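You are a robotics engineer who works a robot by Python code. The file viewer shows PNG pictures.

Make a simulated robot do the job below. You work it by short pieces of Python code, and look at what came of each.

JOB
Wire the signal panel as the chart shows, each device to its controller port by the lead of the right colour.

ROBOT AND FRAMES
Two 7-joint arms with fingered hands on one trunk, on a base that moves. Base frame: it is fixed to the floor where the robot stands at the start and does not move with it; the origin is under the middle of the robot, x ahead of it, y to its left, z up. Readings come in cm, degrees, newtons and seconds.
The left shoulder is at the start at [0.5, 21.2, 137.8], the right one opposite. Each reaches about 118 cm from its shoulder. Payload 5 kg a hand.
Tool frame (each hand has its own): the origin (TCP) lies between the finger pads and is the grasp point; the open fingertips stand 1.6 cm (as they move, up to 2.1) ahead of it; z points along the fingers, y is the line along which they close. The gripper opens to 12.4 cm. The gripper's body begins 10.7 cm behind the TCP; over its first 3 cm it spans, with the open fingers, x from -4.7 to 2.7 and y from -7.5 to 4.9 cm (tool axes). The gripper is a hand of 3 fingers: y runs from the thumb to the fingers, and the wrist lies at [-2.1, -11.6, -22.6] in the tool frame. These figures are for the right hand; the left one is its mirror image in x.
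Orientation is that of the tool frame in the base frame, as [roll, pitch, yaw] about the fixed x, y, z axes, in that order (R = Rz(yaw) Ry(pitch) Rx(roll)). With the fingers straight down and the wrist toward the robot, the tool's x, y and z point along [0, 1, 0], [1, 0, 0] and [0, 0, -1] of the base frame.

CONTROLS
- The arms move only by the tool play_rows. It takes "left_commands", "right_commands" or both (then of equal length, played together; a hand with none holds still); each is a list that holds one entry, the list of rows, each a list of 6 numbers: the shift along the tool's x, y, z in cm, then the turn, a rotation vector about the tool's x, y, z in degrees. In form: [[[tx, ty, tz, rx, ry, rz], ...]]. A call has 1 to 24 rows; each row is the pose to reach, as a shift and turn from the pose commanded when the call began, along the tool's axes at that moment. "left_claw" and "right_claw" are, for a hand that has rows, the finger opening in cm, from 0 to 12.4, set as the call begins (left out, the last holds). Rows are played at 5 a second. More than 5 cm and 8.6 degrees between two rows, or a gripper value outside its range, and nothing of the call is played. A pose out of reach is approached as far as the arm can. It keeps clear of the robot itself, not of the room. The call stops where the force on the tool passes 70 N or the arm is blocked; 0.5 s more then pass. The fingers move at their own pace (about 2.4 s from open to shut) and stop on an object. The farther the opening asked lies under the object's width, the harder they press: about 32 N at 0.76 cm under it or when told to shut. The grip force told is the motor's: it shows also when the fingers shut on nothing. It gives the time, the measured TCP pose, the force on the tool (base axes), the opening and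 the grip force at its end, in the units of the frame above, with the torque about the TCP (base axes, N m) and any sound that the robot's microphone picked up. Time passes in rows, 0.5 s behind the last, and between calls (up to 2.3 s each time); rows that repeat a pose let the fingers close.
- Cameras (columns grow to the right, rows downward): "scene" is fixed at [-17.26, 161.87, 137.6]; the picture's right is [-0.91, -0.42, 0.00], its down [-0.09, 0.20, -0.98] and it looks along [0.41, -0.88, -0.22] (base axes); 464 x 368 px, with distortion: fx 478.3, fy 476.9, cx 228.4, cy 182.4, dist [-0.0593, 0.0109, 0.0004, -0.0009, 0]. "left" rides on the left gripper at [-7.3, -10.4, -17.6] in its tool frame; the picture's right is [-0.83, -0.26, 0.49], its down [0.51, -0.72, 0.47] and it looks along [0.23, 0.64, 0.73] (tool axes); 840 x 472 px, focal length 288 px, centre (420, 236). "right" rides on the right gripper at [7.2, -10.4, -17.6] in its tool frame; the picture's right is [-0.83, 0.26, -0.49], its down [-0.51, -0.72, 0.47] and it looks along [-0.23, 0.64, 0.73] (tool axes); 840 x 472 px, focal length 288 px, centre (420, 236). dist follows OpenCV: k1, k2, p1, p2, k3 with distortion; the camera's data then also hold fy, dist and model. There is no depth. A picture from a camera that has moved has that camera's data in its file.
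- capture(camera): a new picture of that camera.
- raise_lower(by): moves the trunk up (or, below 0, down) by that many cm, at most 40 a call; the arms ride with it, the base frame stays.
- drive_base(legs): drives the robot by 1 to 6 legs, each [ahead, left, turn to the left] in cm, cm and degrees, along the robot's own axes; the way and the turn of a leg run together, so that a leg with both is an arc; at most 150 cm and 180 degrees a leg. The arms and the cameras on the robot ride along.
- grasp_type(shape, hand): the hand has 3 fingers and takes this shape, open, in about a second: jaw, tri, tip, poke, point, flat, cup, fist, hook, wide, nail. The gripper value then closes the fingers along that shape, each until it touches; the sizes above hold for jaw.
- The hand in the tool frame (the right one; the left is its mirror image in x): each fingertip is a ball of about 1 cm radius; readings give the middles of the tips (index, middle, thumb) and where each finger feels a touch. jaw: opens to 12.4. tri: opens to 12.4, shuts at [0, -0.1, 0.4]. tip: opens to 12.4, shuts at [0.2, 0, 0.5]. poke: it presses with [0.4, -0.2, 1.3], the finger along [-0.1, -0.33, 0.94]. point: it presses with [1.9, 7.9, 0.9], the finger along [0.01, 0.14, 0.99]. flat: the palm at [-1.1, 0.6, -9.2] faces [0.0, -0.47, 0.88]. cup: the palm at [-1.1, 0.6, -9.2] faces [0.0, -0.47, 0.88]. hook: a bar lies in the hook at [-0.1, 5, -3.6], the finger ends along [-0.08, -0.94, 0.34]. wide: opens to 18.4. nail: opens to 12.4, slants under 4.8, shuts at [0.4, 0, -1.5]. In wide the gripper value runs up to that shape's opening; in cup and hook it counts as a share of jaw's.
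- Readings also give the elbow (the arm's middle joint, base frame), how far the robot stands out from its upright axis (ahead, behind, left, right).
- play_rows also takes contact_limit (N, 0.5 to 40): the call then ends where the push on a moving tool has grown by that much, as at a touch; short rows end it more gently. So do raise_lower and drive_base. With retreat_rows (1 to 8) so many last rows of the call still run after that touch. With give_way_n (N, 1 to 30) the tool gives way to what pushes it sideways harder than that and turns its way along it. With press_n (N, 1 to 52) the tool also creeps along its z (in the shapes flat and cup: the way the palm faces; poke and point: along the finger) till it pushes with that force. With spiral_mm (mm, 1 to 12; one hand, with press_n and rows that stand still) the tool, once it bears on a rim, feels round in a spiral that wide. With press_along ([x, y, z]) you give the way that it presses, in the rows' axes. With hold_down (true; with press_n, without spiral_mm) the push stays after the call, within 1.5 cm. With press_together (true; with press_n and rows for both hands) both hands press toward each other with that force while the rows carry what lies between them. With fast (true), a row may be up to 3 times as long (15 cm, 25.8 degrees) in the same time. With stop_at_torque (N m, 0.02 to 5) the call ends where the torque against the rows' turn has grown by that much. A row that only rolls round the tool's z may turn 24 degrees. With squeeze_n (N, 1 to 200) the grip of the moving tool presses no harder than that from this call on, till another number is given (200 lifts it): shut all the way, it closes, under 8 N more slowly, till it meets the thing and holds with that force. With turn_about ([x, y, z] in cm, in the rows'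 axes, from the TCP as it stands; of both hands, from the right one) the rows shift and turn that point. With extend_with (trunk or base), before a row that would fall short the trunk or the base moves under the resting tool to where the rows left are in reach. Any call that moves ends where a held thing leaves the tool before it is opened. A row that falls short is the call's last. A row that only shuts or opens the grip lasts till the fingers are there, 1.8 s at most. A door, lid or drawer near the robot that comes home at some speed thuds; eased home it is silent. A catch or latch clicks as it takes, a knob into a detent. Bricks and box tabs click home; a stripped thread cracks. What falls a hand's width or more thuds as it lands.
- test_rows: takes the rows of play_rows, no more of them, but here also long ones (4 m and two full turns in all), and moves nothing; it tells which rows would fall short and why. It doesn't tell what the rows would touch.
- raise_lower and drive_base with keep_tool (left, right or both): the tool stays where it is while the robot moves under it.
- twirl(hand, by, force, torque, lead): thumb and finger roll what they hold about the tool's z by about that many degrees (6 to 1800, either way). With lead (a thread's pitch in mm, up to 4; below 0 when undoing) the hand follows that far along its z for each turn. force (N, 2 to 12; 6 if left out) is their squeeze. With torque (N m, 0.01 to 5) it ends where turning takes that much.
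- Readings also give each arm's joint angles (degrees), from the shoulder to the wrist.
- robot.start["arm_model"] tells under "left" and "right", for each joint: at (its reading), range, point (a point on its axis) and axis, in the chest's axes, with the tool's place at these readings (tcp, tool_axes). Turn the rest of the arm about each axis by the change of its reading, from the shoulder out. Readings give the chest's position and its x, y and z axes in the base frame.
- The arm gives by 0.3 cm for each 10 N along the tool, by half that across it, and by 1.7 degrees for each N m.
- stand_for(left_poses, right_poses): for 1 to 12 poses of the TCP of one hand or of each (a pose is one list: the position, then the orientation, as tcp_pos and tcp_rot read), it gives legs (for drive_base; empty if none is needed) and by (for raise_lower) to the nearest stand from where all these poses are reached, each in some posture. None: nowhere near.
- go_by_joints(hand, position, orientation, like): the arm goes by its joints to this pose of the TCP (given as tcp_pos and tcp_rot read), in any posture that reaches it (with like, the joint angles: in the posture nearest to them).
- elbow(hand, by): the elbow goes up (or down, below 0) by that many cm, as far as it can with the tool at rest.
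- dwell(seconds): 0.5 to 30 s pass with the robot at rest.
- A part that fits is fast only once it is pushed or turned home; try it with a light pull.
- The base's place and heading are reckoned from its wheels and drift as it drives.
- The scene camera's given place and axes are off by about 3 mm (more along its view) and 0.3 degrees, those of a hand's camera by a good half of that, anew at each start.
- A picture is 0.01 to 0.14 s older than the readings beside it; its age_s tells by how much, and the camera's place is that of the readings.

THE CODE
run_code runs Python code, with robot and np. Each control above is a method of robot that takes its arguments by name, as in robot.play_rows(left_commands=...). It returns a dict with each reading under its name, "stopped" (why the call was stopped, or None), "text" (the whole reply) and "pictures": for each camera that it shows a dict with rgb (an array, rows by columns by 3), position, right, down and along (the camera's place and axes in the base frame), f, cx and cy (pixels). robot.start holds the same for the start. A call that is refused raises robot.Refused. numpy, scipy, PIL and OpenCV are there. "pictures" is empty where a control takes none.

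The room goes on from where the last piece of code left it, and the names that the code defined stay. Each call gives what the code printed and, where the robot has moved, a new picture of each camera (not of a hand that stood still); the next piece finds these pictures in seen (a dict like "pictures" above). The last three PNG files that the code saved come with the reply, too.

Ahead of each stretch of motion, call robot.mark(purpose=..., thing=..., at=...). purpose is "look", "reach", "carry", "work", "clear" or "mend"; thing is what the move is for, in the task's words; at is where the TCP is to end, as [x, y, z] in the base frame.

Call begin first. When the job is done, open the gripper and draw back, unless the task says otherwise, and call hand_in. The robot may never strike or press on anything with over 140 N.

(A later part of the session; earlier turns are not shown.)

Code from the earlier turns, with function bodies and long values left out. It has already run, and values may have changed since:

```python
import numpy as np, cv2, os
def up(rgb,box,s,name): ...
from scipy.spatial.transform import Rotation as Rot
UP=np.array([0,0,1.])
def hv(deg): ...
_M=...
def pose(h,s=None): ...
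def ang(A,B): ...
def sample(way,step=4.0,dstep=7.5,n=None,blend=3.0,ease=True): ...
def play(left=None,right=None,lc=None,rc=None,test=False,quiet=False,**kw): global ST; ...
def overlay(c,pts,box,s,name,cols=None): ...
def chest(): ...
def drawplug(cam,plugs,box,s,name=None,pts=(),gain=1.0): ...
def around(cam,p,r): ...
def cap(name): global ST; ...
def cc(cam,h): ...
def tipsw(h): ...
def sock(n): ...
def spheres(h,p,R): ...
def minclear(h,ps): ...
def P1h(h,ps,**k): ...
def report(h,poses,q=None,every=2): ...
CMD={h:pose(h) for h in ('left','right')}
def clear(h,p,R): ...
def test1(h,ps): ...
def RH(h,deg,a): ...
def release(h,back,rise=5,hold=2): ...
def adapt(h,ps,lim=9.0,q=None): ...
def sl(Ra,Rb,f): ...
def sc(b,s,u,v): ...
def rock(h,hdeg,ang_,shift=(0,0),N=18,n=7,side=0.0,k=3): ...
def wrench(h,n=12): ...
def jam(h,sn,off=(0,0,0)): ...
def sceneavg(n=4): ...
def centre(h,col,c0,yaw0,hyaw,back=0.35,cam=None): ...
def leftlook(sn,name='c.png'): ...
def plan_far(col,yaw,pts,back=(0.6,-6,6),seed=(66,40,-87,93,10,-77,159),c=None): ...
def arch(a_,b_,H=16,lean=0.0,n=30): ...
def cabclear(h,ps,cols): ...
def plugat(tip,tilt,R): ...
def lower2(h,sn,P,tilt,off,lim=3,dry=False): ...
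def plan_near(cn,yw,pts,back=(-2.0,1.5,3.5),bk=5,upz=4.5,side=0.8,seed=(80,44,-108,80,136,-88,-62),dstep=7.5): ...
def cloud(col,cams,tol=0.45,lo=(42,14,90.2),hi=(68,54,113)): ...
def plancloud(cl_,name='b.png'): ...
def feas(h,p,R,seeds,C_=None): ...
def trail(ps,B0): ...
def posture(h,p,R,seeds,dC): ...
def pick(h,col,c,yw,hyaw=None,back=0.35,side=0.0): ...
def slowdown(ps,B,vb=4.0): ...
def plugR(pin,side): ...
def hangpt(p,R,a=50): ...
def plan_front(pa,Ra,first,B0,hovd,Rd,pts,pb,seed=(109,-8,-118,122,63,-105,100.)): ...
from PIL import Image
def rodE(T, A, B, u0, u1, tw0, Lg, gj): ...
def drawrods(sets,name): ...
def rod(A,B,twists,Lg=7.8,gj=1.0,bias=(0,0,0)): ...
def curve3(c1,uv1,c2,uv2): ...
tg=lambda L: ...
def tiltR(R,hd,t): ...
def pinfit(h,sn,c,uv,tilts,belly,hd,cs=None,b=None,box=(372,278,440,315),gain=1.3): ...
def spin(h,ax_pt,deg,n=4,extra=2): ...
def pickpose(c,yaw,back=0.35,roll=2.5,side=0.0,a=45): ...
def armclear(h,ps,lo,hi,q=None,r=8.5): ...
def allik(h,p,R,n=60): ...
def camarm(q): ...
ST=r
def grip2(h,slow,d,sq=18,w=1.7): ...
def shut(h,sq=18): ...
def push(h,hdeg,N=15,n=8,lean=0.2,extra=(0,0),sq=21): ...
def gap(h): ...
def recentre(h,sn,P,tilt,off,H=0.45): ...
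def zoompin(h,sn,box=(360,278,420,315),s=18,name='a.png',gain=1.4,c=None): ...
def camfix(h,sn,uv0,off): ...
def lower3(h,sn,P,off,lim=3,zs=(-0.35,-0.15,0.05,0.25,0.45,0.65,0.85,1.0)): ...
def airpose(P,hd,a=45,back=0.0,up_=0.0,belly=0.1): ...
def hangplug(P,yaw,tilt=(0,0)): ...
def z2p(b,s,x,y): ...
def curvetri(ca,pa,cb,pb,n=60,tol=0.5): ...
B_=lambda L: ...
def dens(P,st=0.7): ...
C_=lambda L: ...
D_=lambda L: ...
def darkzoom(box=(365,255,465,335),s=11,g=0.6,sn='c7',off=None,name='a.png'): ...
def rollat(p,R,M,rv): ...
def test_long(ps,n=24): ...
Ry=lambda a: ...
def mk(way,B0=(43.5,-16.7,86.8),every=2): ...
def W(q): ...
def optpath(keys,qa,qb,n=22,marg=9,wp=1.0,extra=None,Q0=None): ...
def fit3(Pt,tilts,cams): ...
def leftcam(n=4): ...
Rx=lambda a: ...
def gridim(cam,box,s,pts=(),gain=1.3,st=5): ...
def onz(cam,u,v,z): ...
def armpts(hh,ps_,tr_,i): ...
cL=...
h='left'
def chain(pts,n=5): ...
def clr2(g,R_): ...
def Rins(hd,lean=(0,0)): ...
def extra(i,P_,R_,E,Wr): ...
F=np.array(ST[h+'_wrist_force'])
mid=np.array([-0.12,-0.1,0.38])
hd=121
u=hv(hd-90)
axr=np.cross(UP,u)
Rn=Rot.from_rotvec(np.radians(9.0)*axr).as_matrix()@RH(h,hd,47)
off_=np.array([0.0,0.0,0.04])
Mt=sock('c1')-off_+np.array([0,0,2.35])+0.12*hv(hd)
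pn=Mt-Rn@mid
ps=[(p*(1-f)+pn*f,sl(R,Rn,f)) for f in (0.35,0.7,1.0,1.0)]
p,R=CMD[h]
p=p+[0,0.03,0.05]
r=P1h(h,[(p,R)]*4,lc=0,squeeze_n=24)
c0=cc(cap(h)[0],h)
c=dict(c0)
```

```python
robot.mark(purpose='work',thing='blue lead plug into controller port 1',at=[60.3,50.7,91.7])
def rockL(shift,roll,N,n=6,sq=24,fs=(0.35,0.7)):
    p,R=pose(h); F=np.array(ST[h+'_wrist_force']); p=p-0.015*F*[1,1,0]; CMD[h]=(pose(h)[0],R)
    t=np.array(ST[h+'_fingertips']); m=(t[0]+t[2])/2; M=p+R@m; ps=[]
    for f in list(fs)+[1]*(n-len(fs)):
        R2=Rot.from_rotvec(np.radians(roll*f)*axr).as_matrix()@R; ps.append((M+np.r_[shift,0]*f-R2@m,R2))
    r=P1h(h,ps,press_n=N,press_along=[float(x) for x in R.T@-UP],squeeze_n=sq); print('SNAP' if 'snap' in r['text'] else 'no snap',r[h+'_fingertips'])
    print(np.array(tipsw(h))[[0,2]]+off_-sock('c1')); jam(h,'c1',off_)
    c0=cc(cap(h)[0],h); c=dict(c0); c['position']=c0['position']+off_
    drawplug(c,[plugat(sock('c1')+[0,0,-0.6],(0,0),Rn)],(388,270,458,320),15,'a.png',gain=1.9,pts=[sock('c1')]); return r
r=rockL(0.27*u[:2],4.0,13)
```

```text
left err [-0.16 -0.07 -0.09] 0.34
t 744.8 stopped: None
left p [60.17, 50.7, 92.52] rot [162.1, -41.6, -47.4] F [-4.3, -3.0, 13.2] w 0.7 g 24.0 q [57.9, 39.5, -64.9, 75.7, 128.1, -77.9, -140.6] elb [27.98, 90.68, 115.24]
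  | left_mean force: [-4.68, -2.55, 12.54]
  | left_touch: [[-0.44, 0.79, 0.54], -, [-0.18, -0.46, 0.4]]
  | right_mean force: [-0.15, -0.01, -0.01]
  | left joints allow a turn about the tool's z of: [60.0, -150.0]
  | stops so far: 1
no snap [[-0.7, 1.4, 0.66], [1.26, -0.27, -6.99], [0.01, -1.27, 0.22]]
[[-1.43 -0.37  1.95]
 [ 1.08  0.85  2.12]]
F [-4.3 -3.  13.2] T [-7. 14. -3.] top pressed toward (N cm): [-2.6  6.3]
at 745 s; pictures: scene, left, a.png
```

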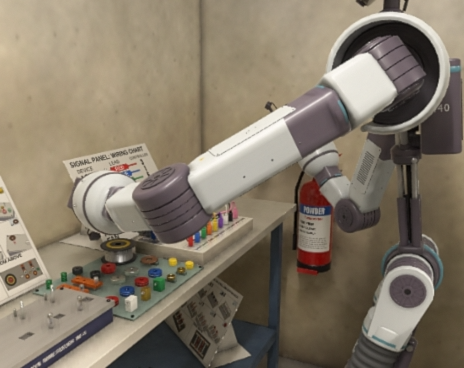

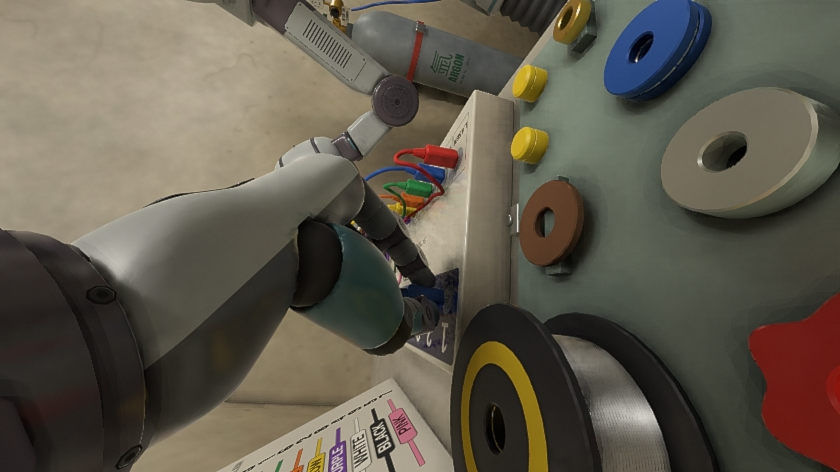

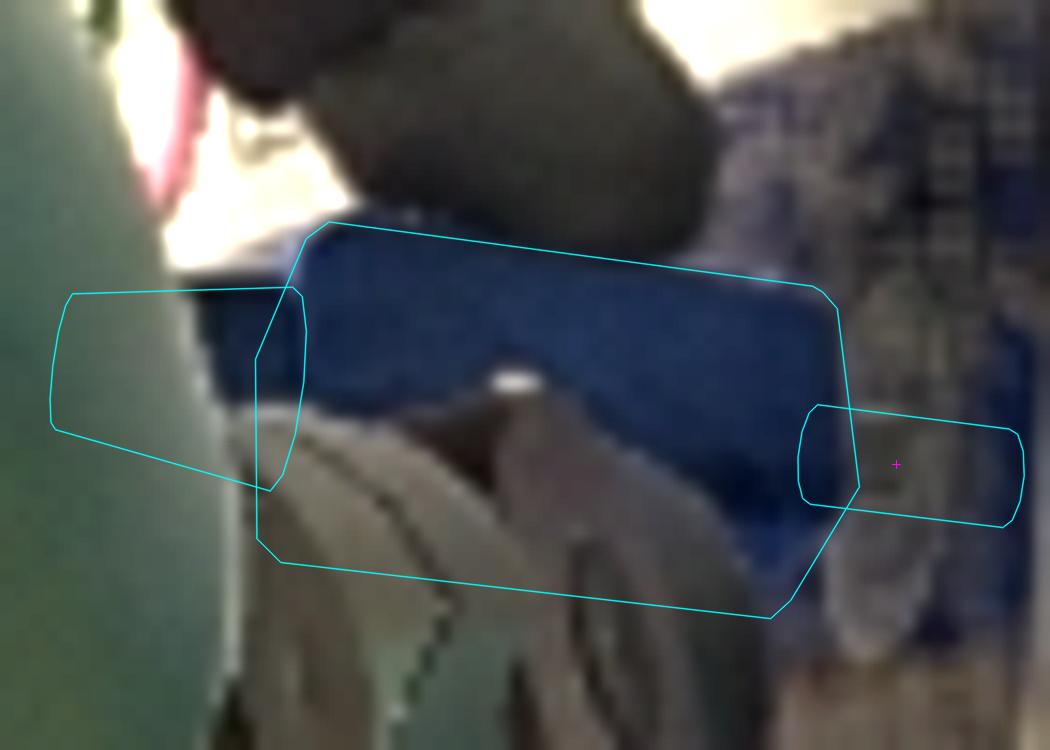

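```python
r=rockL((-0.16*hv(hd)+0.08*u)[:2],2.0,21,n=9,sq=25)
```

```text
left err [-0.11 -0.05 -0.89] 0.45
t 746.9 stopped: None
left p [60.29, 50.61, 91.62] rot [159.1, -41.5, -45.4] F [-5.3, -0.6, 20.2] w 0.72 g 24.7 q [57.1, 38.3, -64.2, 72.8, 129.3, -79.6, -141.8] elb [28.11, 90.0, 114.61]
  | left_mean force: [-6.35, -0.86, 16.26]
  | left_touch: [[-0.2, 1.11, 0.46], -, [0.27, -0.2, 0.27]]
  | right_mean force: [0.0, -0.08, 0.03]
  | left joints allow a turn about the tool's z of: [50.0, -150.0]
  | heard: snap
  | stops so far: 1
SNAP [[-0.43, 1.58, 0.64], [1.26, -0.27, -6.99], [0.37, -0.92, 0.14]]
[[-1.34 -0.7   1.35]
 [ 1.07  0.44  1.56]]
F [-5.3 -0.6 20.2] T [-10.  18.   0.] top pressed toward (N cm): [-6.5 -3.1]
at 747 s; pictures: scene, left, a.png
```

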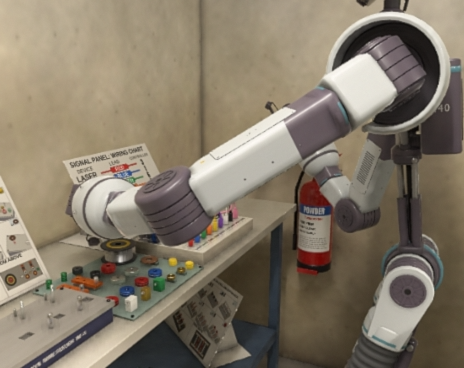

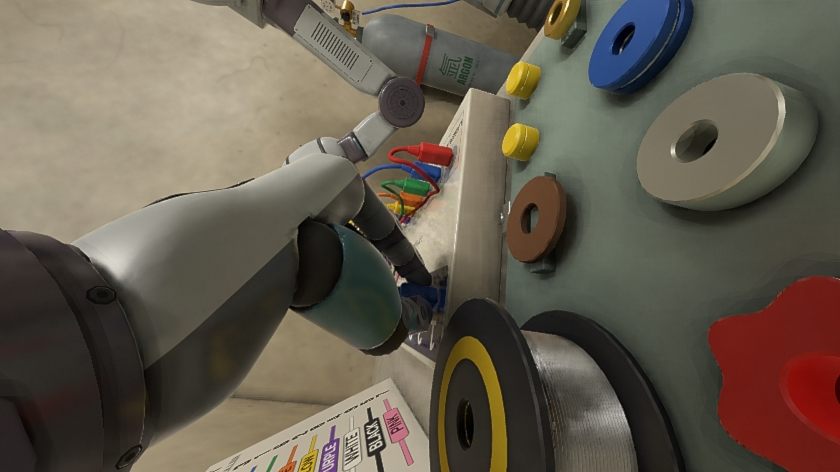

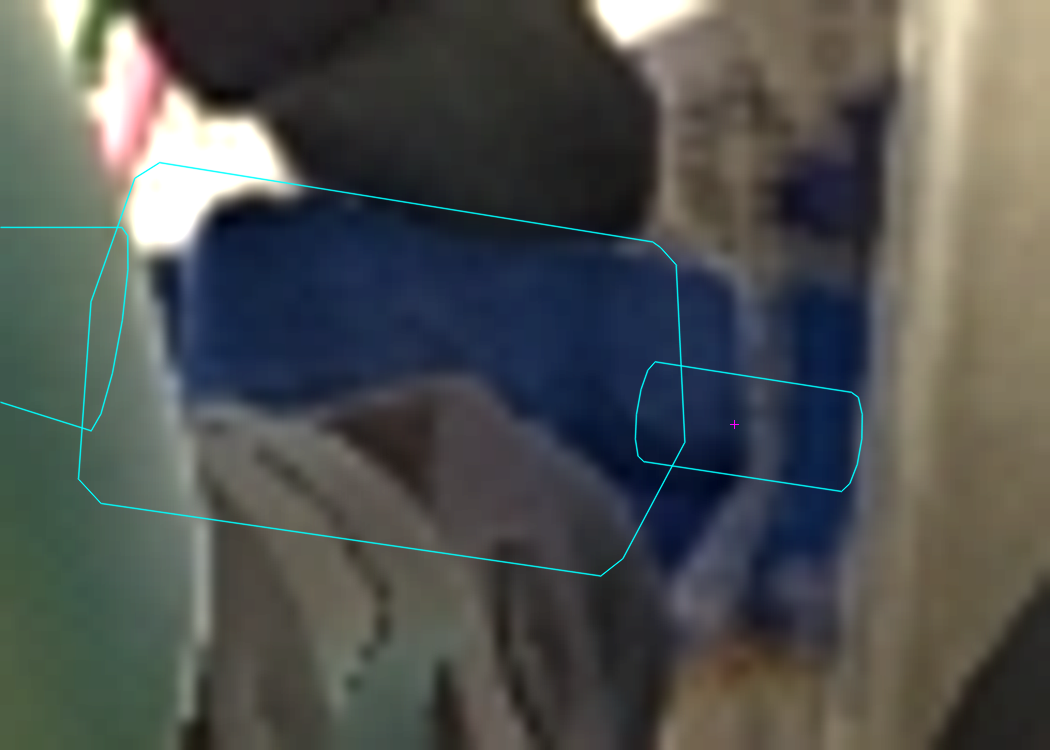

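```python
p,R=pose(h); C,A=chest(); rg=_M[h]['rg']
pe=np.array([35,58,108.]); Re=RH(h,172,47)
robot.mark(purpose='clear',thing='blue lead plug in port 1',at=[float(x) for x in pe])
hold,_=release(h,hd,hold=2); p,R=pose(h)
p1=p+2.2*hv(hd)+[0,0,3.0]; p2=p+6.0*hv(hd)+[0,0,9.5]; R2=sl(R,RH(h,128,47),0.7)
psa=hold+[(p+[0,0,0.5],R)]+sample([(p+[0,0,0.5],R),(p1,R),(p2,R2),(np.array([46,59.5,106.5]),RH(h,150,47)),(pe,Re)],step=2.6,dstep=7,ease=True,blend=1.5)
tr=report(h,psa,every=2); t_=test1(h,psa); print(len(psa),t_,cabclear(h,psa,['orange','redloop']))
if t_.startswith('every'):
    r=P1h(h,psa[:8],lc=2.6)
    c0=cc(cap(h)[0],h); Image.fromarray(np.clip(overlay(c0,[sock('c1')],(380,100,620,360),4.5,None)*1.6,0,255).astype(np.uint8)).save('a.png')
    cs=sceneavg(3); up(cs['rgb'],(125,150,265,270),7,'b.png')
```

```text
0 ok [60. 51. 92.] [  57.   38.  -64.   73.  129.  -80. -142.] dq 0 E [ 28.  90. 114.] W [ 67.  71. 106.]
2 ok [60. 51. 92.] [  57.   38.  -64.   73.  129.  -80. -141.] dq 0 E [ 28.  90. 115.] W [ 67.  71. 106.]
4 ok [59. 53. 95.] [  58.   42.  -63.   79.  130.  -79. -139.] dq 4 E [ 26.  93. 116.] W [ 65.  73. 109.]
6 ok [58. 55. 99.] [  59.   49.  -63.   90.  126.  -72. -134.] dq 6 E [ 24.  97. 119.] W [ 61.  74. 116.]
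8 ok [ 55.  57. 102.] [  58.   58.  -62.  103.  122.  -63. -126.] dq 7 E [ 19. 102. 122.] W [ 55.  75. 120.]
10 ok [ 50.  58. 104.] [  56.   66.  -62.  115.  118.  -51. -115.] dq 6 E [ 14. 105. 125.] W [ 47.  76. 122.]
12 ok [ 46.  59. 106.] [  55.   74.  -63.  127.  109.  -40. -102.] dq 7 E [  9. 108. 129.] W [ 40.  76. 124.]
14 ok [ 41.  59. 107.] [ 54.  80. -66. 138.  89. -31. -78.] dq 14 E [  6. 110. 131.] W [ 32.  74. 125.]
16 FAIL [ 36.  58. 108.] [ 50.  84. -66. 144.  57. -29. -43.] dq 18 E [  3. 110. 133.] W [ 27.  74. 125.]
17 FAIL [ 35.  58. 108.] [ 48.  85. -66. 144.  50. -29. -35.] dq 8 E [  2. 110. 134.] W [ 27.  74. 124.]
{'chart': (8.6, 22, 0), 'wall': (20.5, 22, 0), 'panel': (-0.6, 0, 0), 'table': (3.4, 0, 0)}
18 left hand would fall short: row 17, 18 (row 17: joint 4 at its end (1 is at the shoulder); short by 2.6 cm and 5.0 degrees; the last pose is in reach with the trunk moved by -45.0 cm; with extend_with [3.8, 3.8, 3.7, 4.3, 4.6, 5.5, 7.0, 7.9, 7.8, 8.0, 8.8, 10.1, 11.5, 12.4, 13.6, 15.0, 16.5, 17.4]
at 747 s; pictures: scene
```

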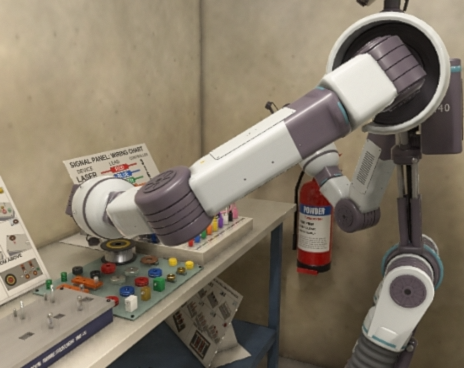

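```python
pe=np.array([42,68,107.]); Re=RH(h,150,47)
robot.mark(purpose='clear',thing='blue lead plug in port 1',at=[float(x) for x in pe])
psa=hold+[(p+[0,0,0.5],R)]+sample([(p+[0,0,0.5],R),(p1,R),(p2,R2),(pe,Re)],step=2.6,dstep=7,ease=True,blend=1.5)
tr=report(h,psa,every=3); t_=test1(h,psa); print(len(psa),t_)
if t_.startswith('every'):
    r=P1h(h,psa,lc=3.0)
    cl=cc(cap(h)[0],h); cl=leftcam(6)
    b=around(cl,(54,38,93),85); Image.fromarray(np.clip(overlay(cl,[],b,6,None)*1.4,0,255).astype(np.uint8)).save('a.png')
    cs=sceneavg(8); Image.fromarray(np.clip(overlay(cs,[],(135,165,260,260),9,None)*1.3,0,255).astype(np.uint8)).save('b.png')
```

```text
0 ok [60. 51. 92.] [  57.   38.  -64.   73.  129.  -80. -142.] dq 0 E [ 28.  90. 114.] W [ 67.  71. 106.]
3 ok [60. 51. 93.] [  57.   40.  -64.   75.  130.  -80. -140.] dq 2 E [ 28.  91. 115.] W [ 67.  71. 107.]
6 ok [ 58.  55. 100.] [  59.   50.  -63.   91.  126.  -72. -133.] dq 6 E [ 24.  97. 119.] W [ 61.  74. 116.]
9 ok [ 53.  59. 103.] [  56.   62.  -61.  106.  124.  -61. -126.] dq 5 E [ 16. 104. 123.] W [ 52.  78. 120.]
12 ok [ 47.  64. 105.] [  52.   75.  -60.  119.  124.  -50. -122.] dq 4 E [  8. 108. 129.] W [ 43.  82. 123.]
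15 ok [ 42.  68. 107.] [  49.   87.  -60.  127.  126.  -40. -121.] dq 2 E [  1. 111. 135.] W [ 36.  85. 125.]
{'chart': (8.6, 22, 0), 'wall': (20.5, 22, 0), 'panel': (-0.6, 0, 0), 'table': (3.4, 0, 0)}
16 every row is in reach
left err [ 0.22 -0.28  0.45] 0.61
t 751.4 stopped: None
left p [42.22, 67.72, 107.45] rot [-179.2, -42.9, -30.4] F [0.0, -0.7, -0.4] w 3.08 g 0.0 q [46.8, 87.5, -57.4, 128.4, 124.4, -40.1, -119.4] elb [1.39, 110.73, 135.68]
  | left joints allow a turn about the tool's z of: [110.0, -30.0]
  | stops so far: 1
at 751 s; pictures: scene, left, a.png, b.png
```

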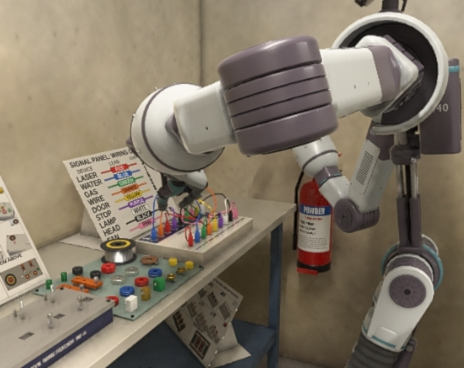

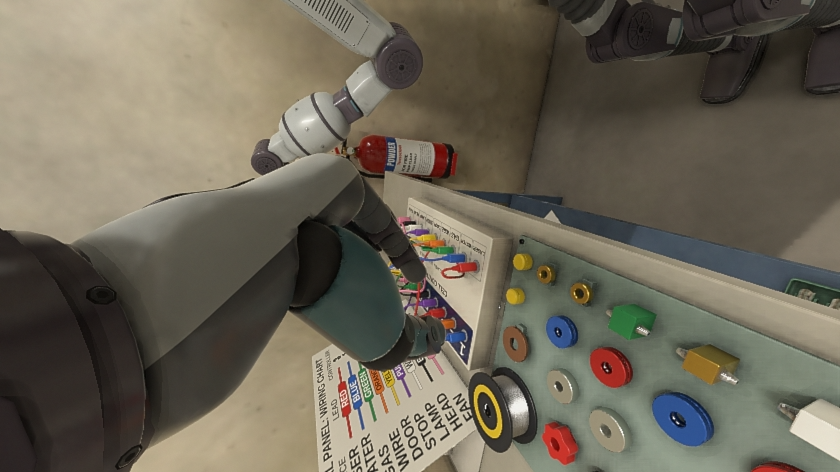

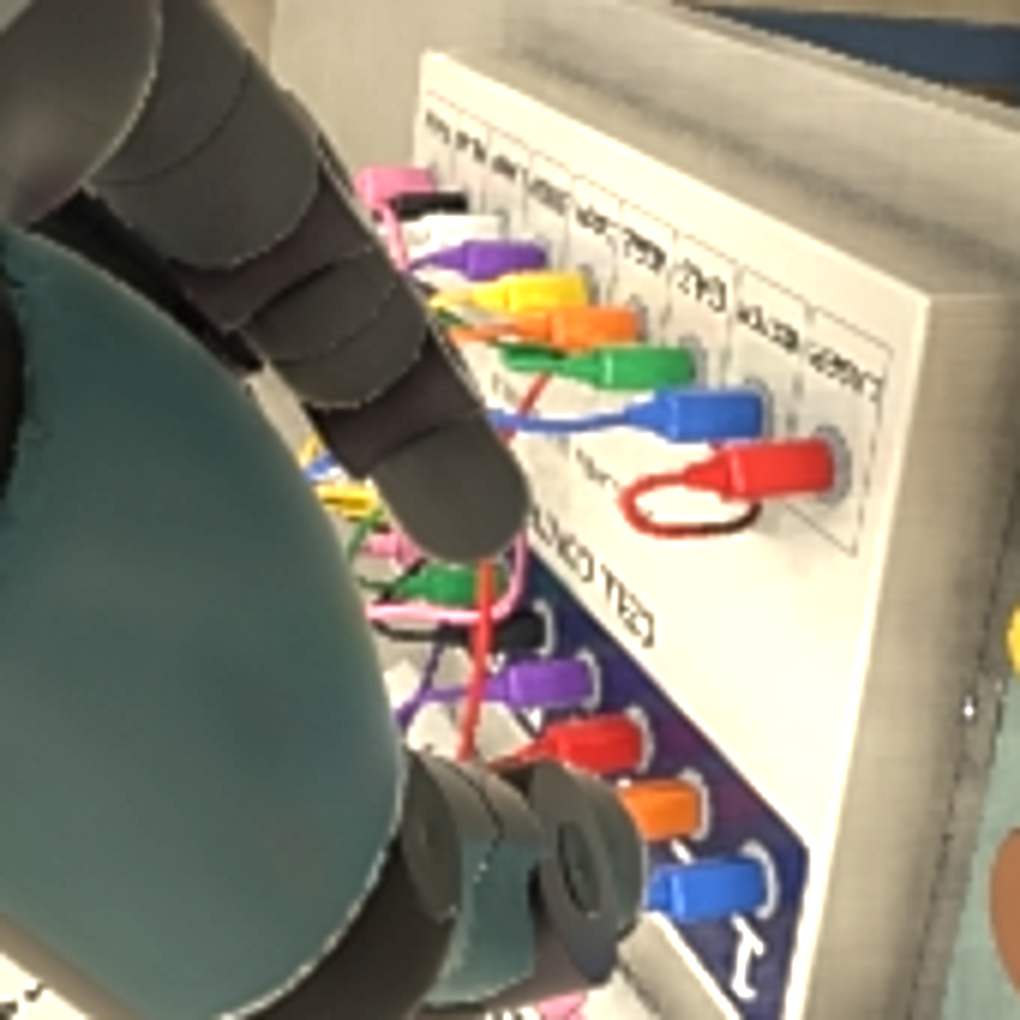

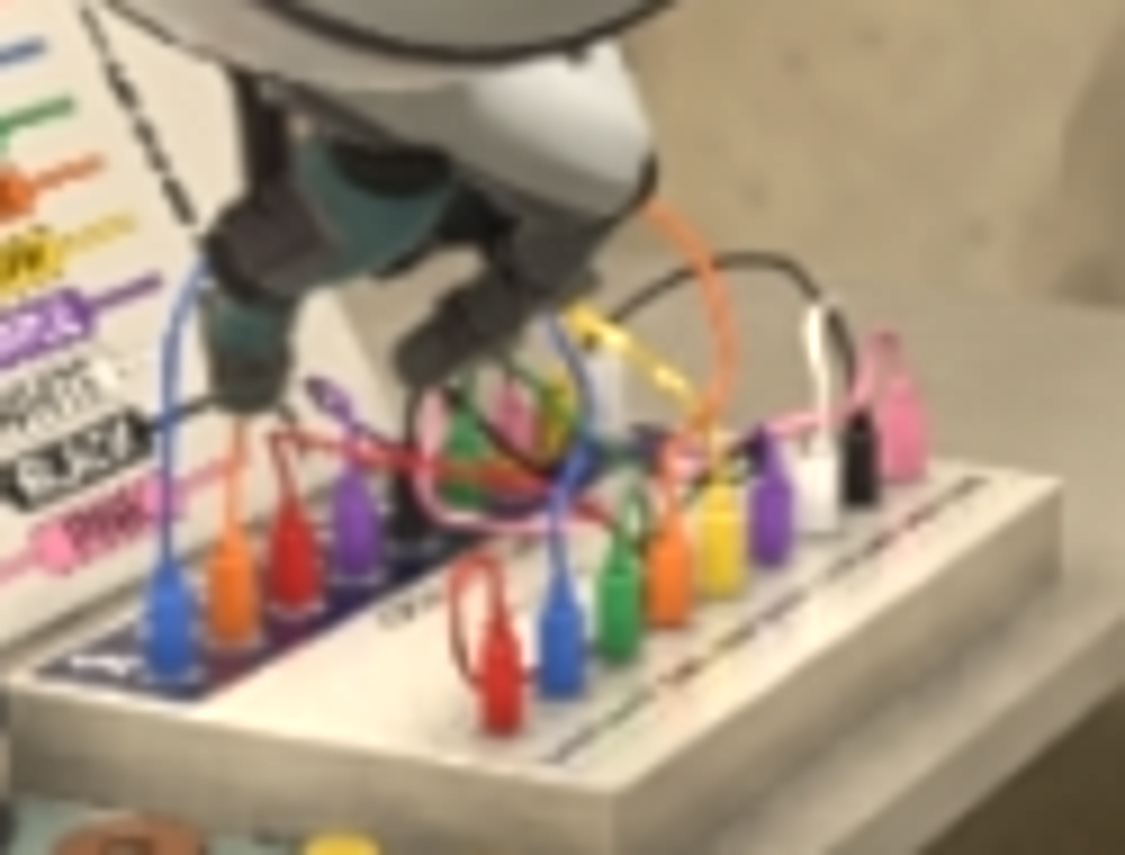

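```python
names=['d%d'%i for i in range(1,10)]+['c%d'%i for i in range(1,10)]
pts=[sock(s)+[0,0,0.0] for s in names]+[sock(s)+[0,0,2.85] for s in names]
Image.fromarray(np.clip(overlay(cs,pts,(145,195,245,252),12,None)*1.25,0,255).astype(np.uint8)).save('a.png')
s0=np.asarray(robot.start['pictures']['scene']['rgb']).astype(np.uint8); s1=np.asarray(cs['rgb']).astype(np.uint8)
Image.fromarray(cv2.resize(np.vstack([s0[140:368,0:360],s1[140:368,0:360]]),None,fx=3,fy=3,interpolation=cv2.INTER_CUBIC)).save('b.png')
im1=cv2.resize(np.asarray(cL['rgb']).astype(np.uint8)[0:230,20:400],None,fx=3,fy=3,interpolation=cv2.INTER_CUBIC)
Image.fromarray(np.clip(im1*1.3,0,255).astype(np.uint8)).save('c.png')
print(ST['left_gripper_width'],ST['right_gripper_width'],ST['left_wrist_force'],ST['right_wrist_force'],pose('left')[0],pose('right')[0])
```

```text
3.08 3.23 [0.0, -0.7, -0.4] [0.4, 0.2, 0.3] [ 42.22  67.72 107.45] [ 56.26 -12.85 107.38]
at 751 s; pictures: a.png, b.png, c.png
```

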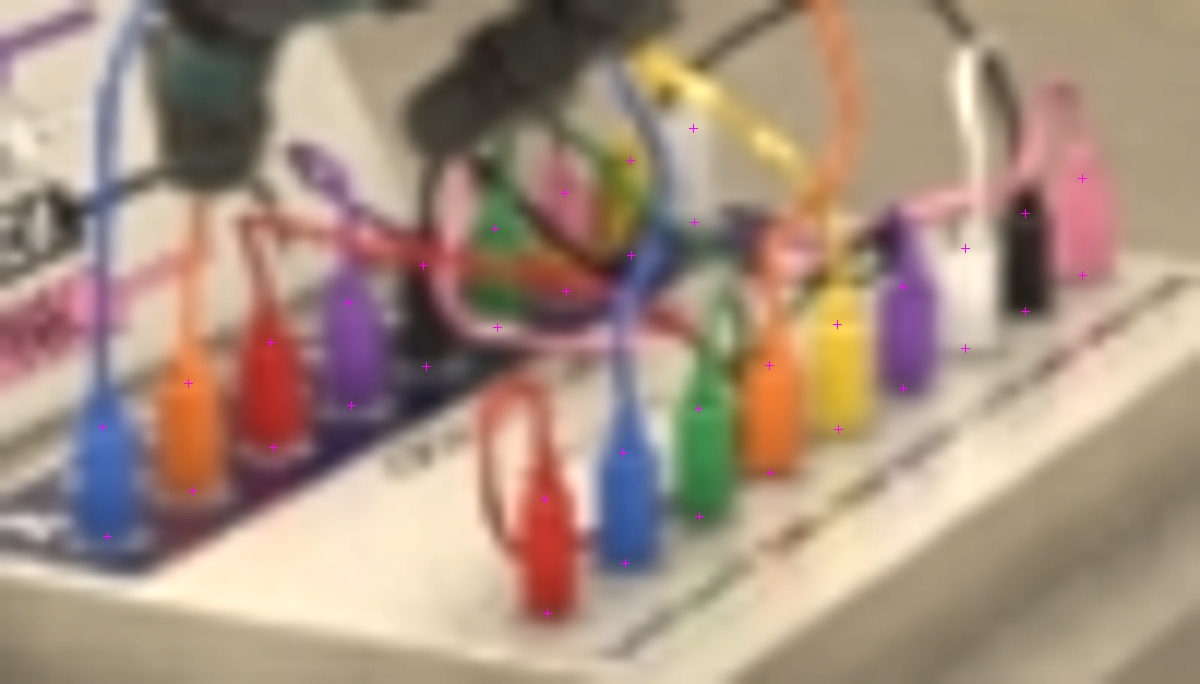

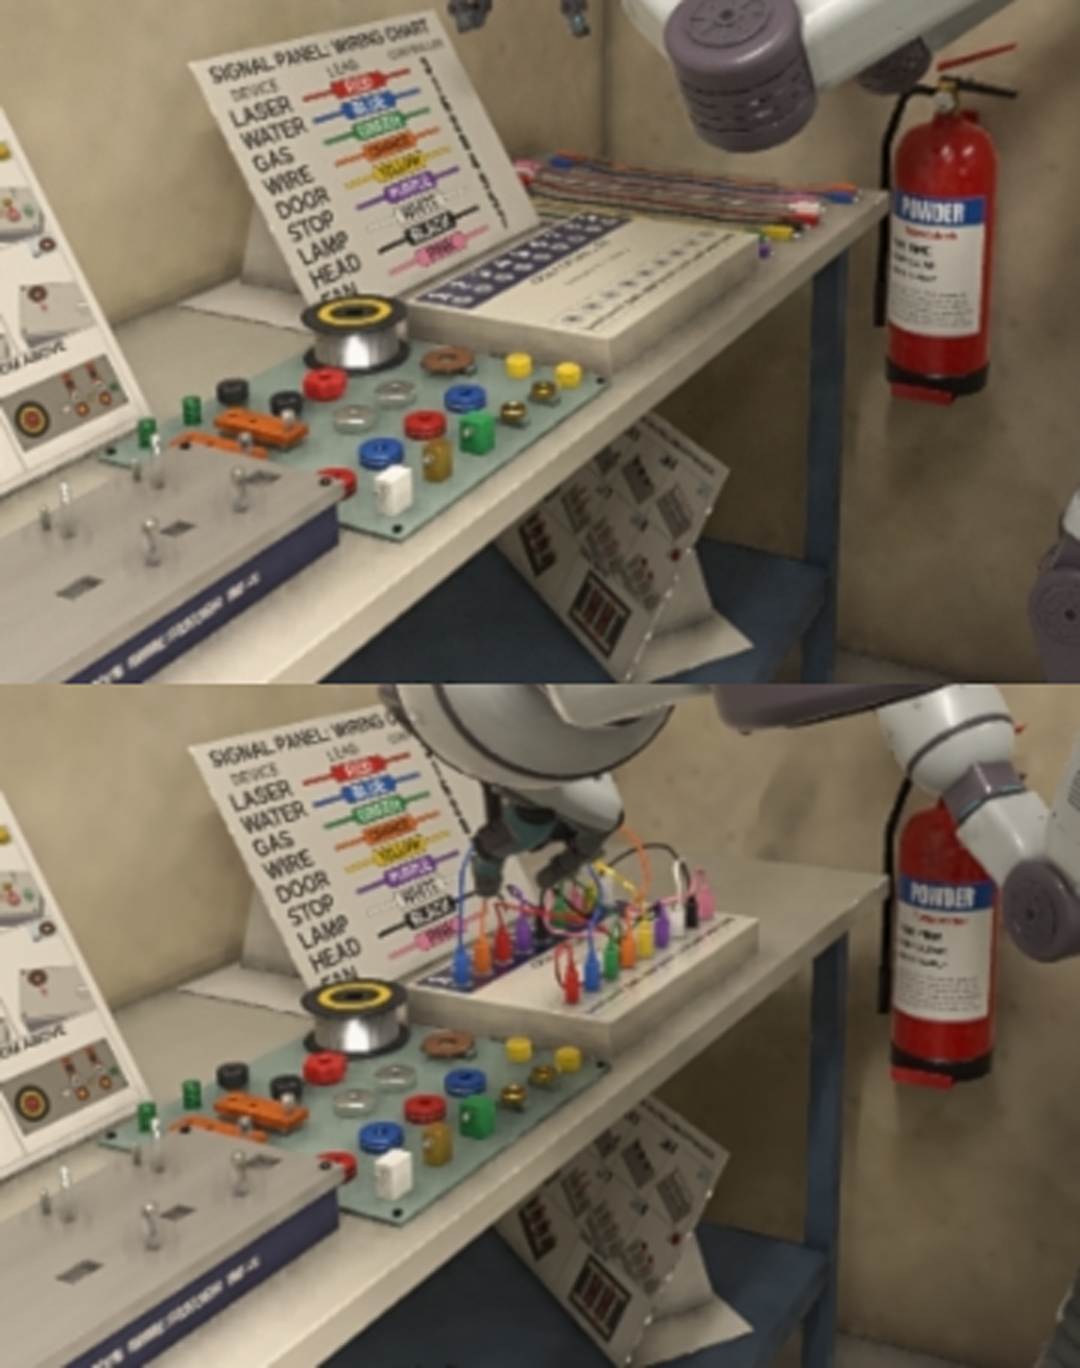

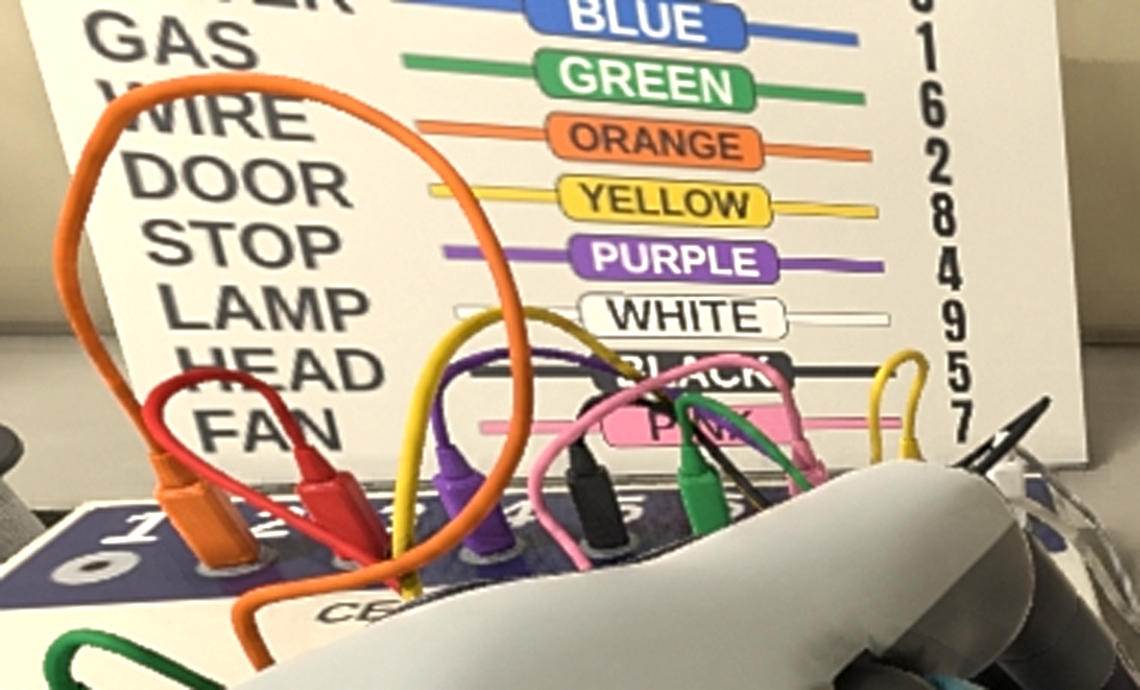

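```python
pl,Rl=pose('left'); pr,Rr_=pose('right'); CMD['left']=(pl,Rl); CMD['right']=(pr,Rr_)
el=pl+[0,7,5]; er=pr+[-2,0,4]
robot.mark(purpose='clear',thing='wired signal panel',at=[float(x) for x in el])
fs=(0.15,0.4,0.65,0.88,1.0)
L=[(pl*(1-f)+el*f,Rl) for f in fs]; Rr2=[(pr*(1-f)+er*f,Rr_) for f in fs]
t=play(L,Rr2,test=True)
if t['text'].startswith('every'):
    r=play(L,Rr2,lc=9.0,rc=9.0)
cs=sceneavg(6); Image.fromarray(np.clip(overlay(cs,[],(135,165,260,260),9,None)*1.3,0,255).astype(np.uint8)).save('b.png')
```

```text
every row is in reach
left fingertips at the last pose, as now bent (base frame): [[41.1, 72.6, 111.9], [39.8, 76.6, 117.5], [43.7, 76.9, 112.2]]
right fingertips at the last pose, as now bent (base frame): [[55.6, -15.3, 111.0], [49.8, -14.6, 114.9], [53.2, -10.4, 111.0]]
left err [-0.19  0.23  0.1 ] 0.0
right err [-0.2  -0.15 -0.11] 0.38
t 753.1 stopped: None
left p [42.03, 74.95, 112.55] rot [-179.2, -42.9, -30.4] F [-0.8, 0.1, 0.7] w 9.21 g 0.1 q [48.5, 95.4, -55.1, 124.6, 138.1, -47.5, -130.0] elb [-2.77, 110.84, 140.72]
right p [54.06, -13.0, 111.27] rot [179.7, -39.6, 25.1] F [0.1, 0.1, -0.6] w 9.38 g 0.2 q [19.8, 14.6, 34.1, 123.6, 12.0, -90.9, 49.8] elb [9.79, 6.38, 94.27]
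  | left joints allow a turn about the tool's z of: [120.0, -30.0]
  | right joints allow a turn about the tool's z of: [210.0, -250.0]
  | stops so far: 1
at 753 s; pictures: scene, right, left, b.png
```

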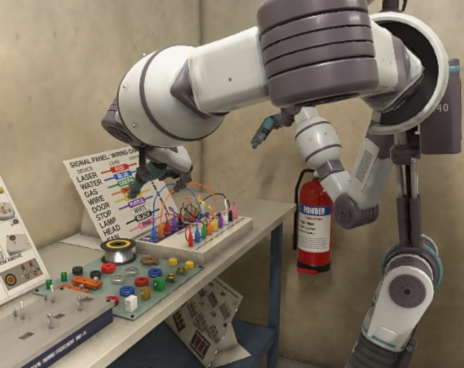

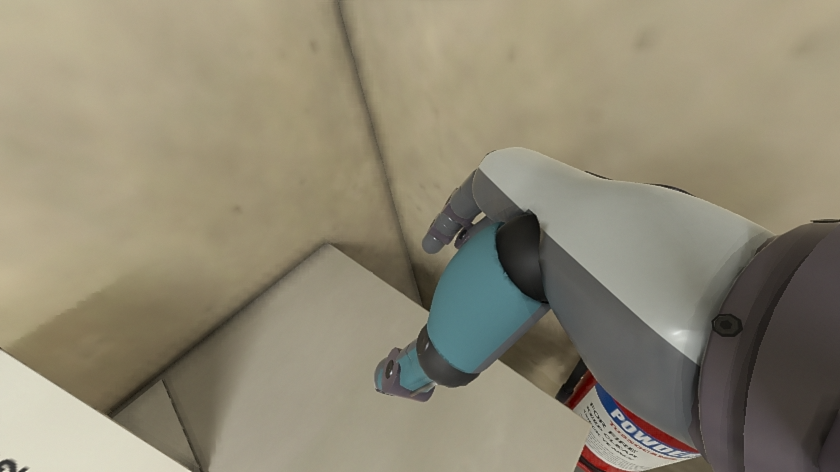

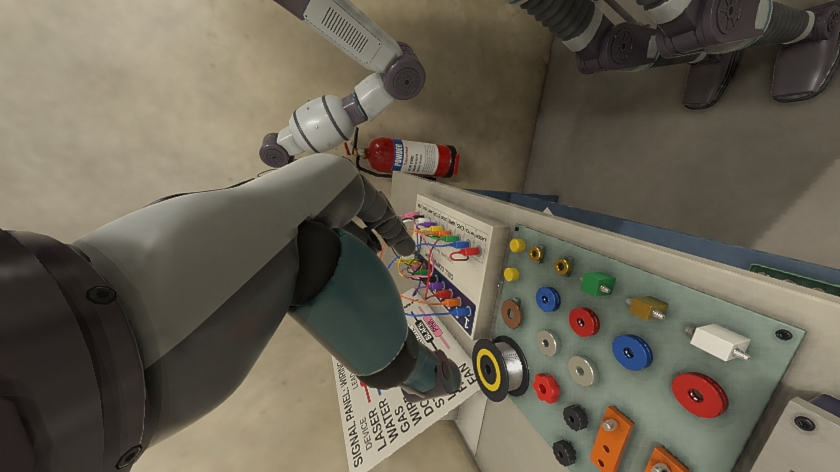

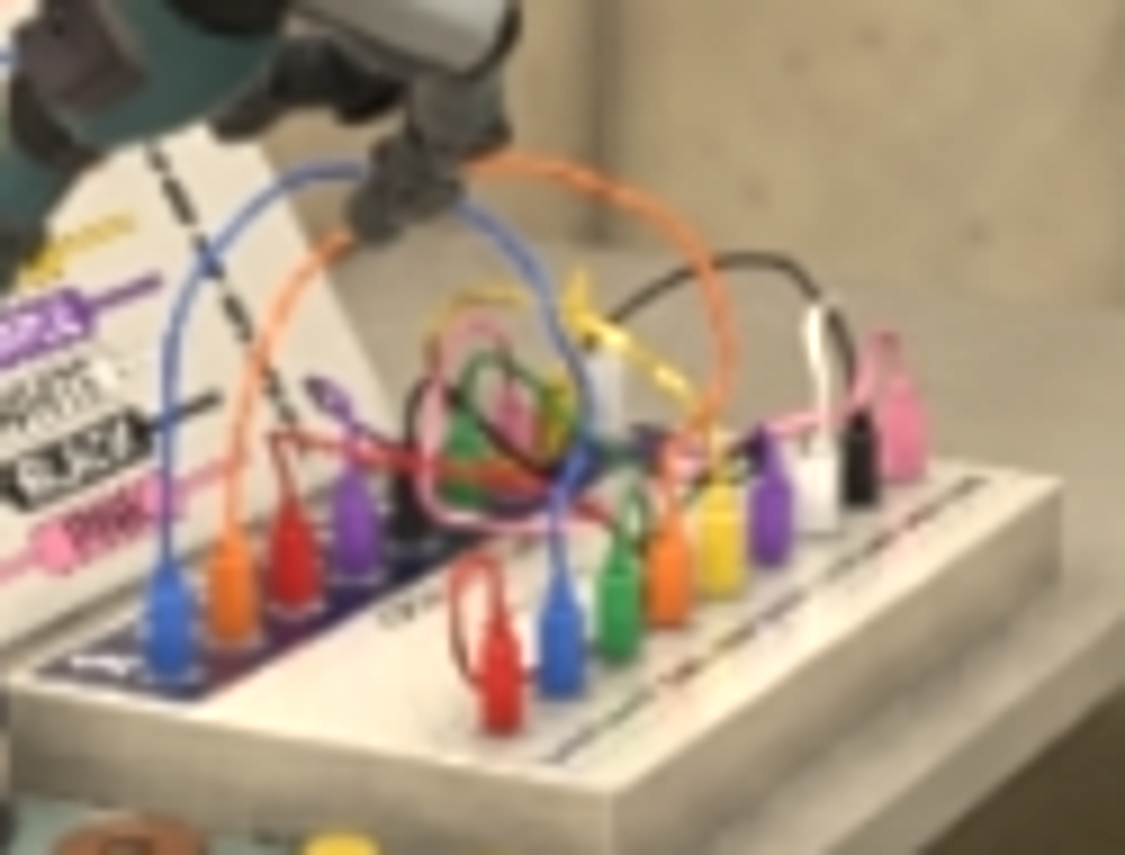

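Request:
hand_in()

```text
Handed in.
```

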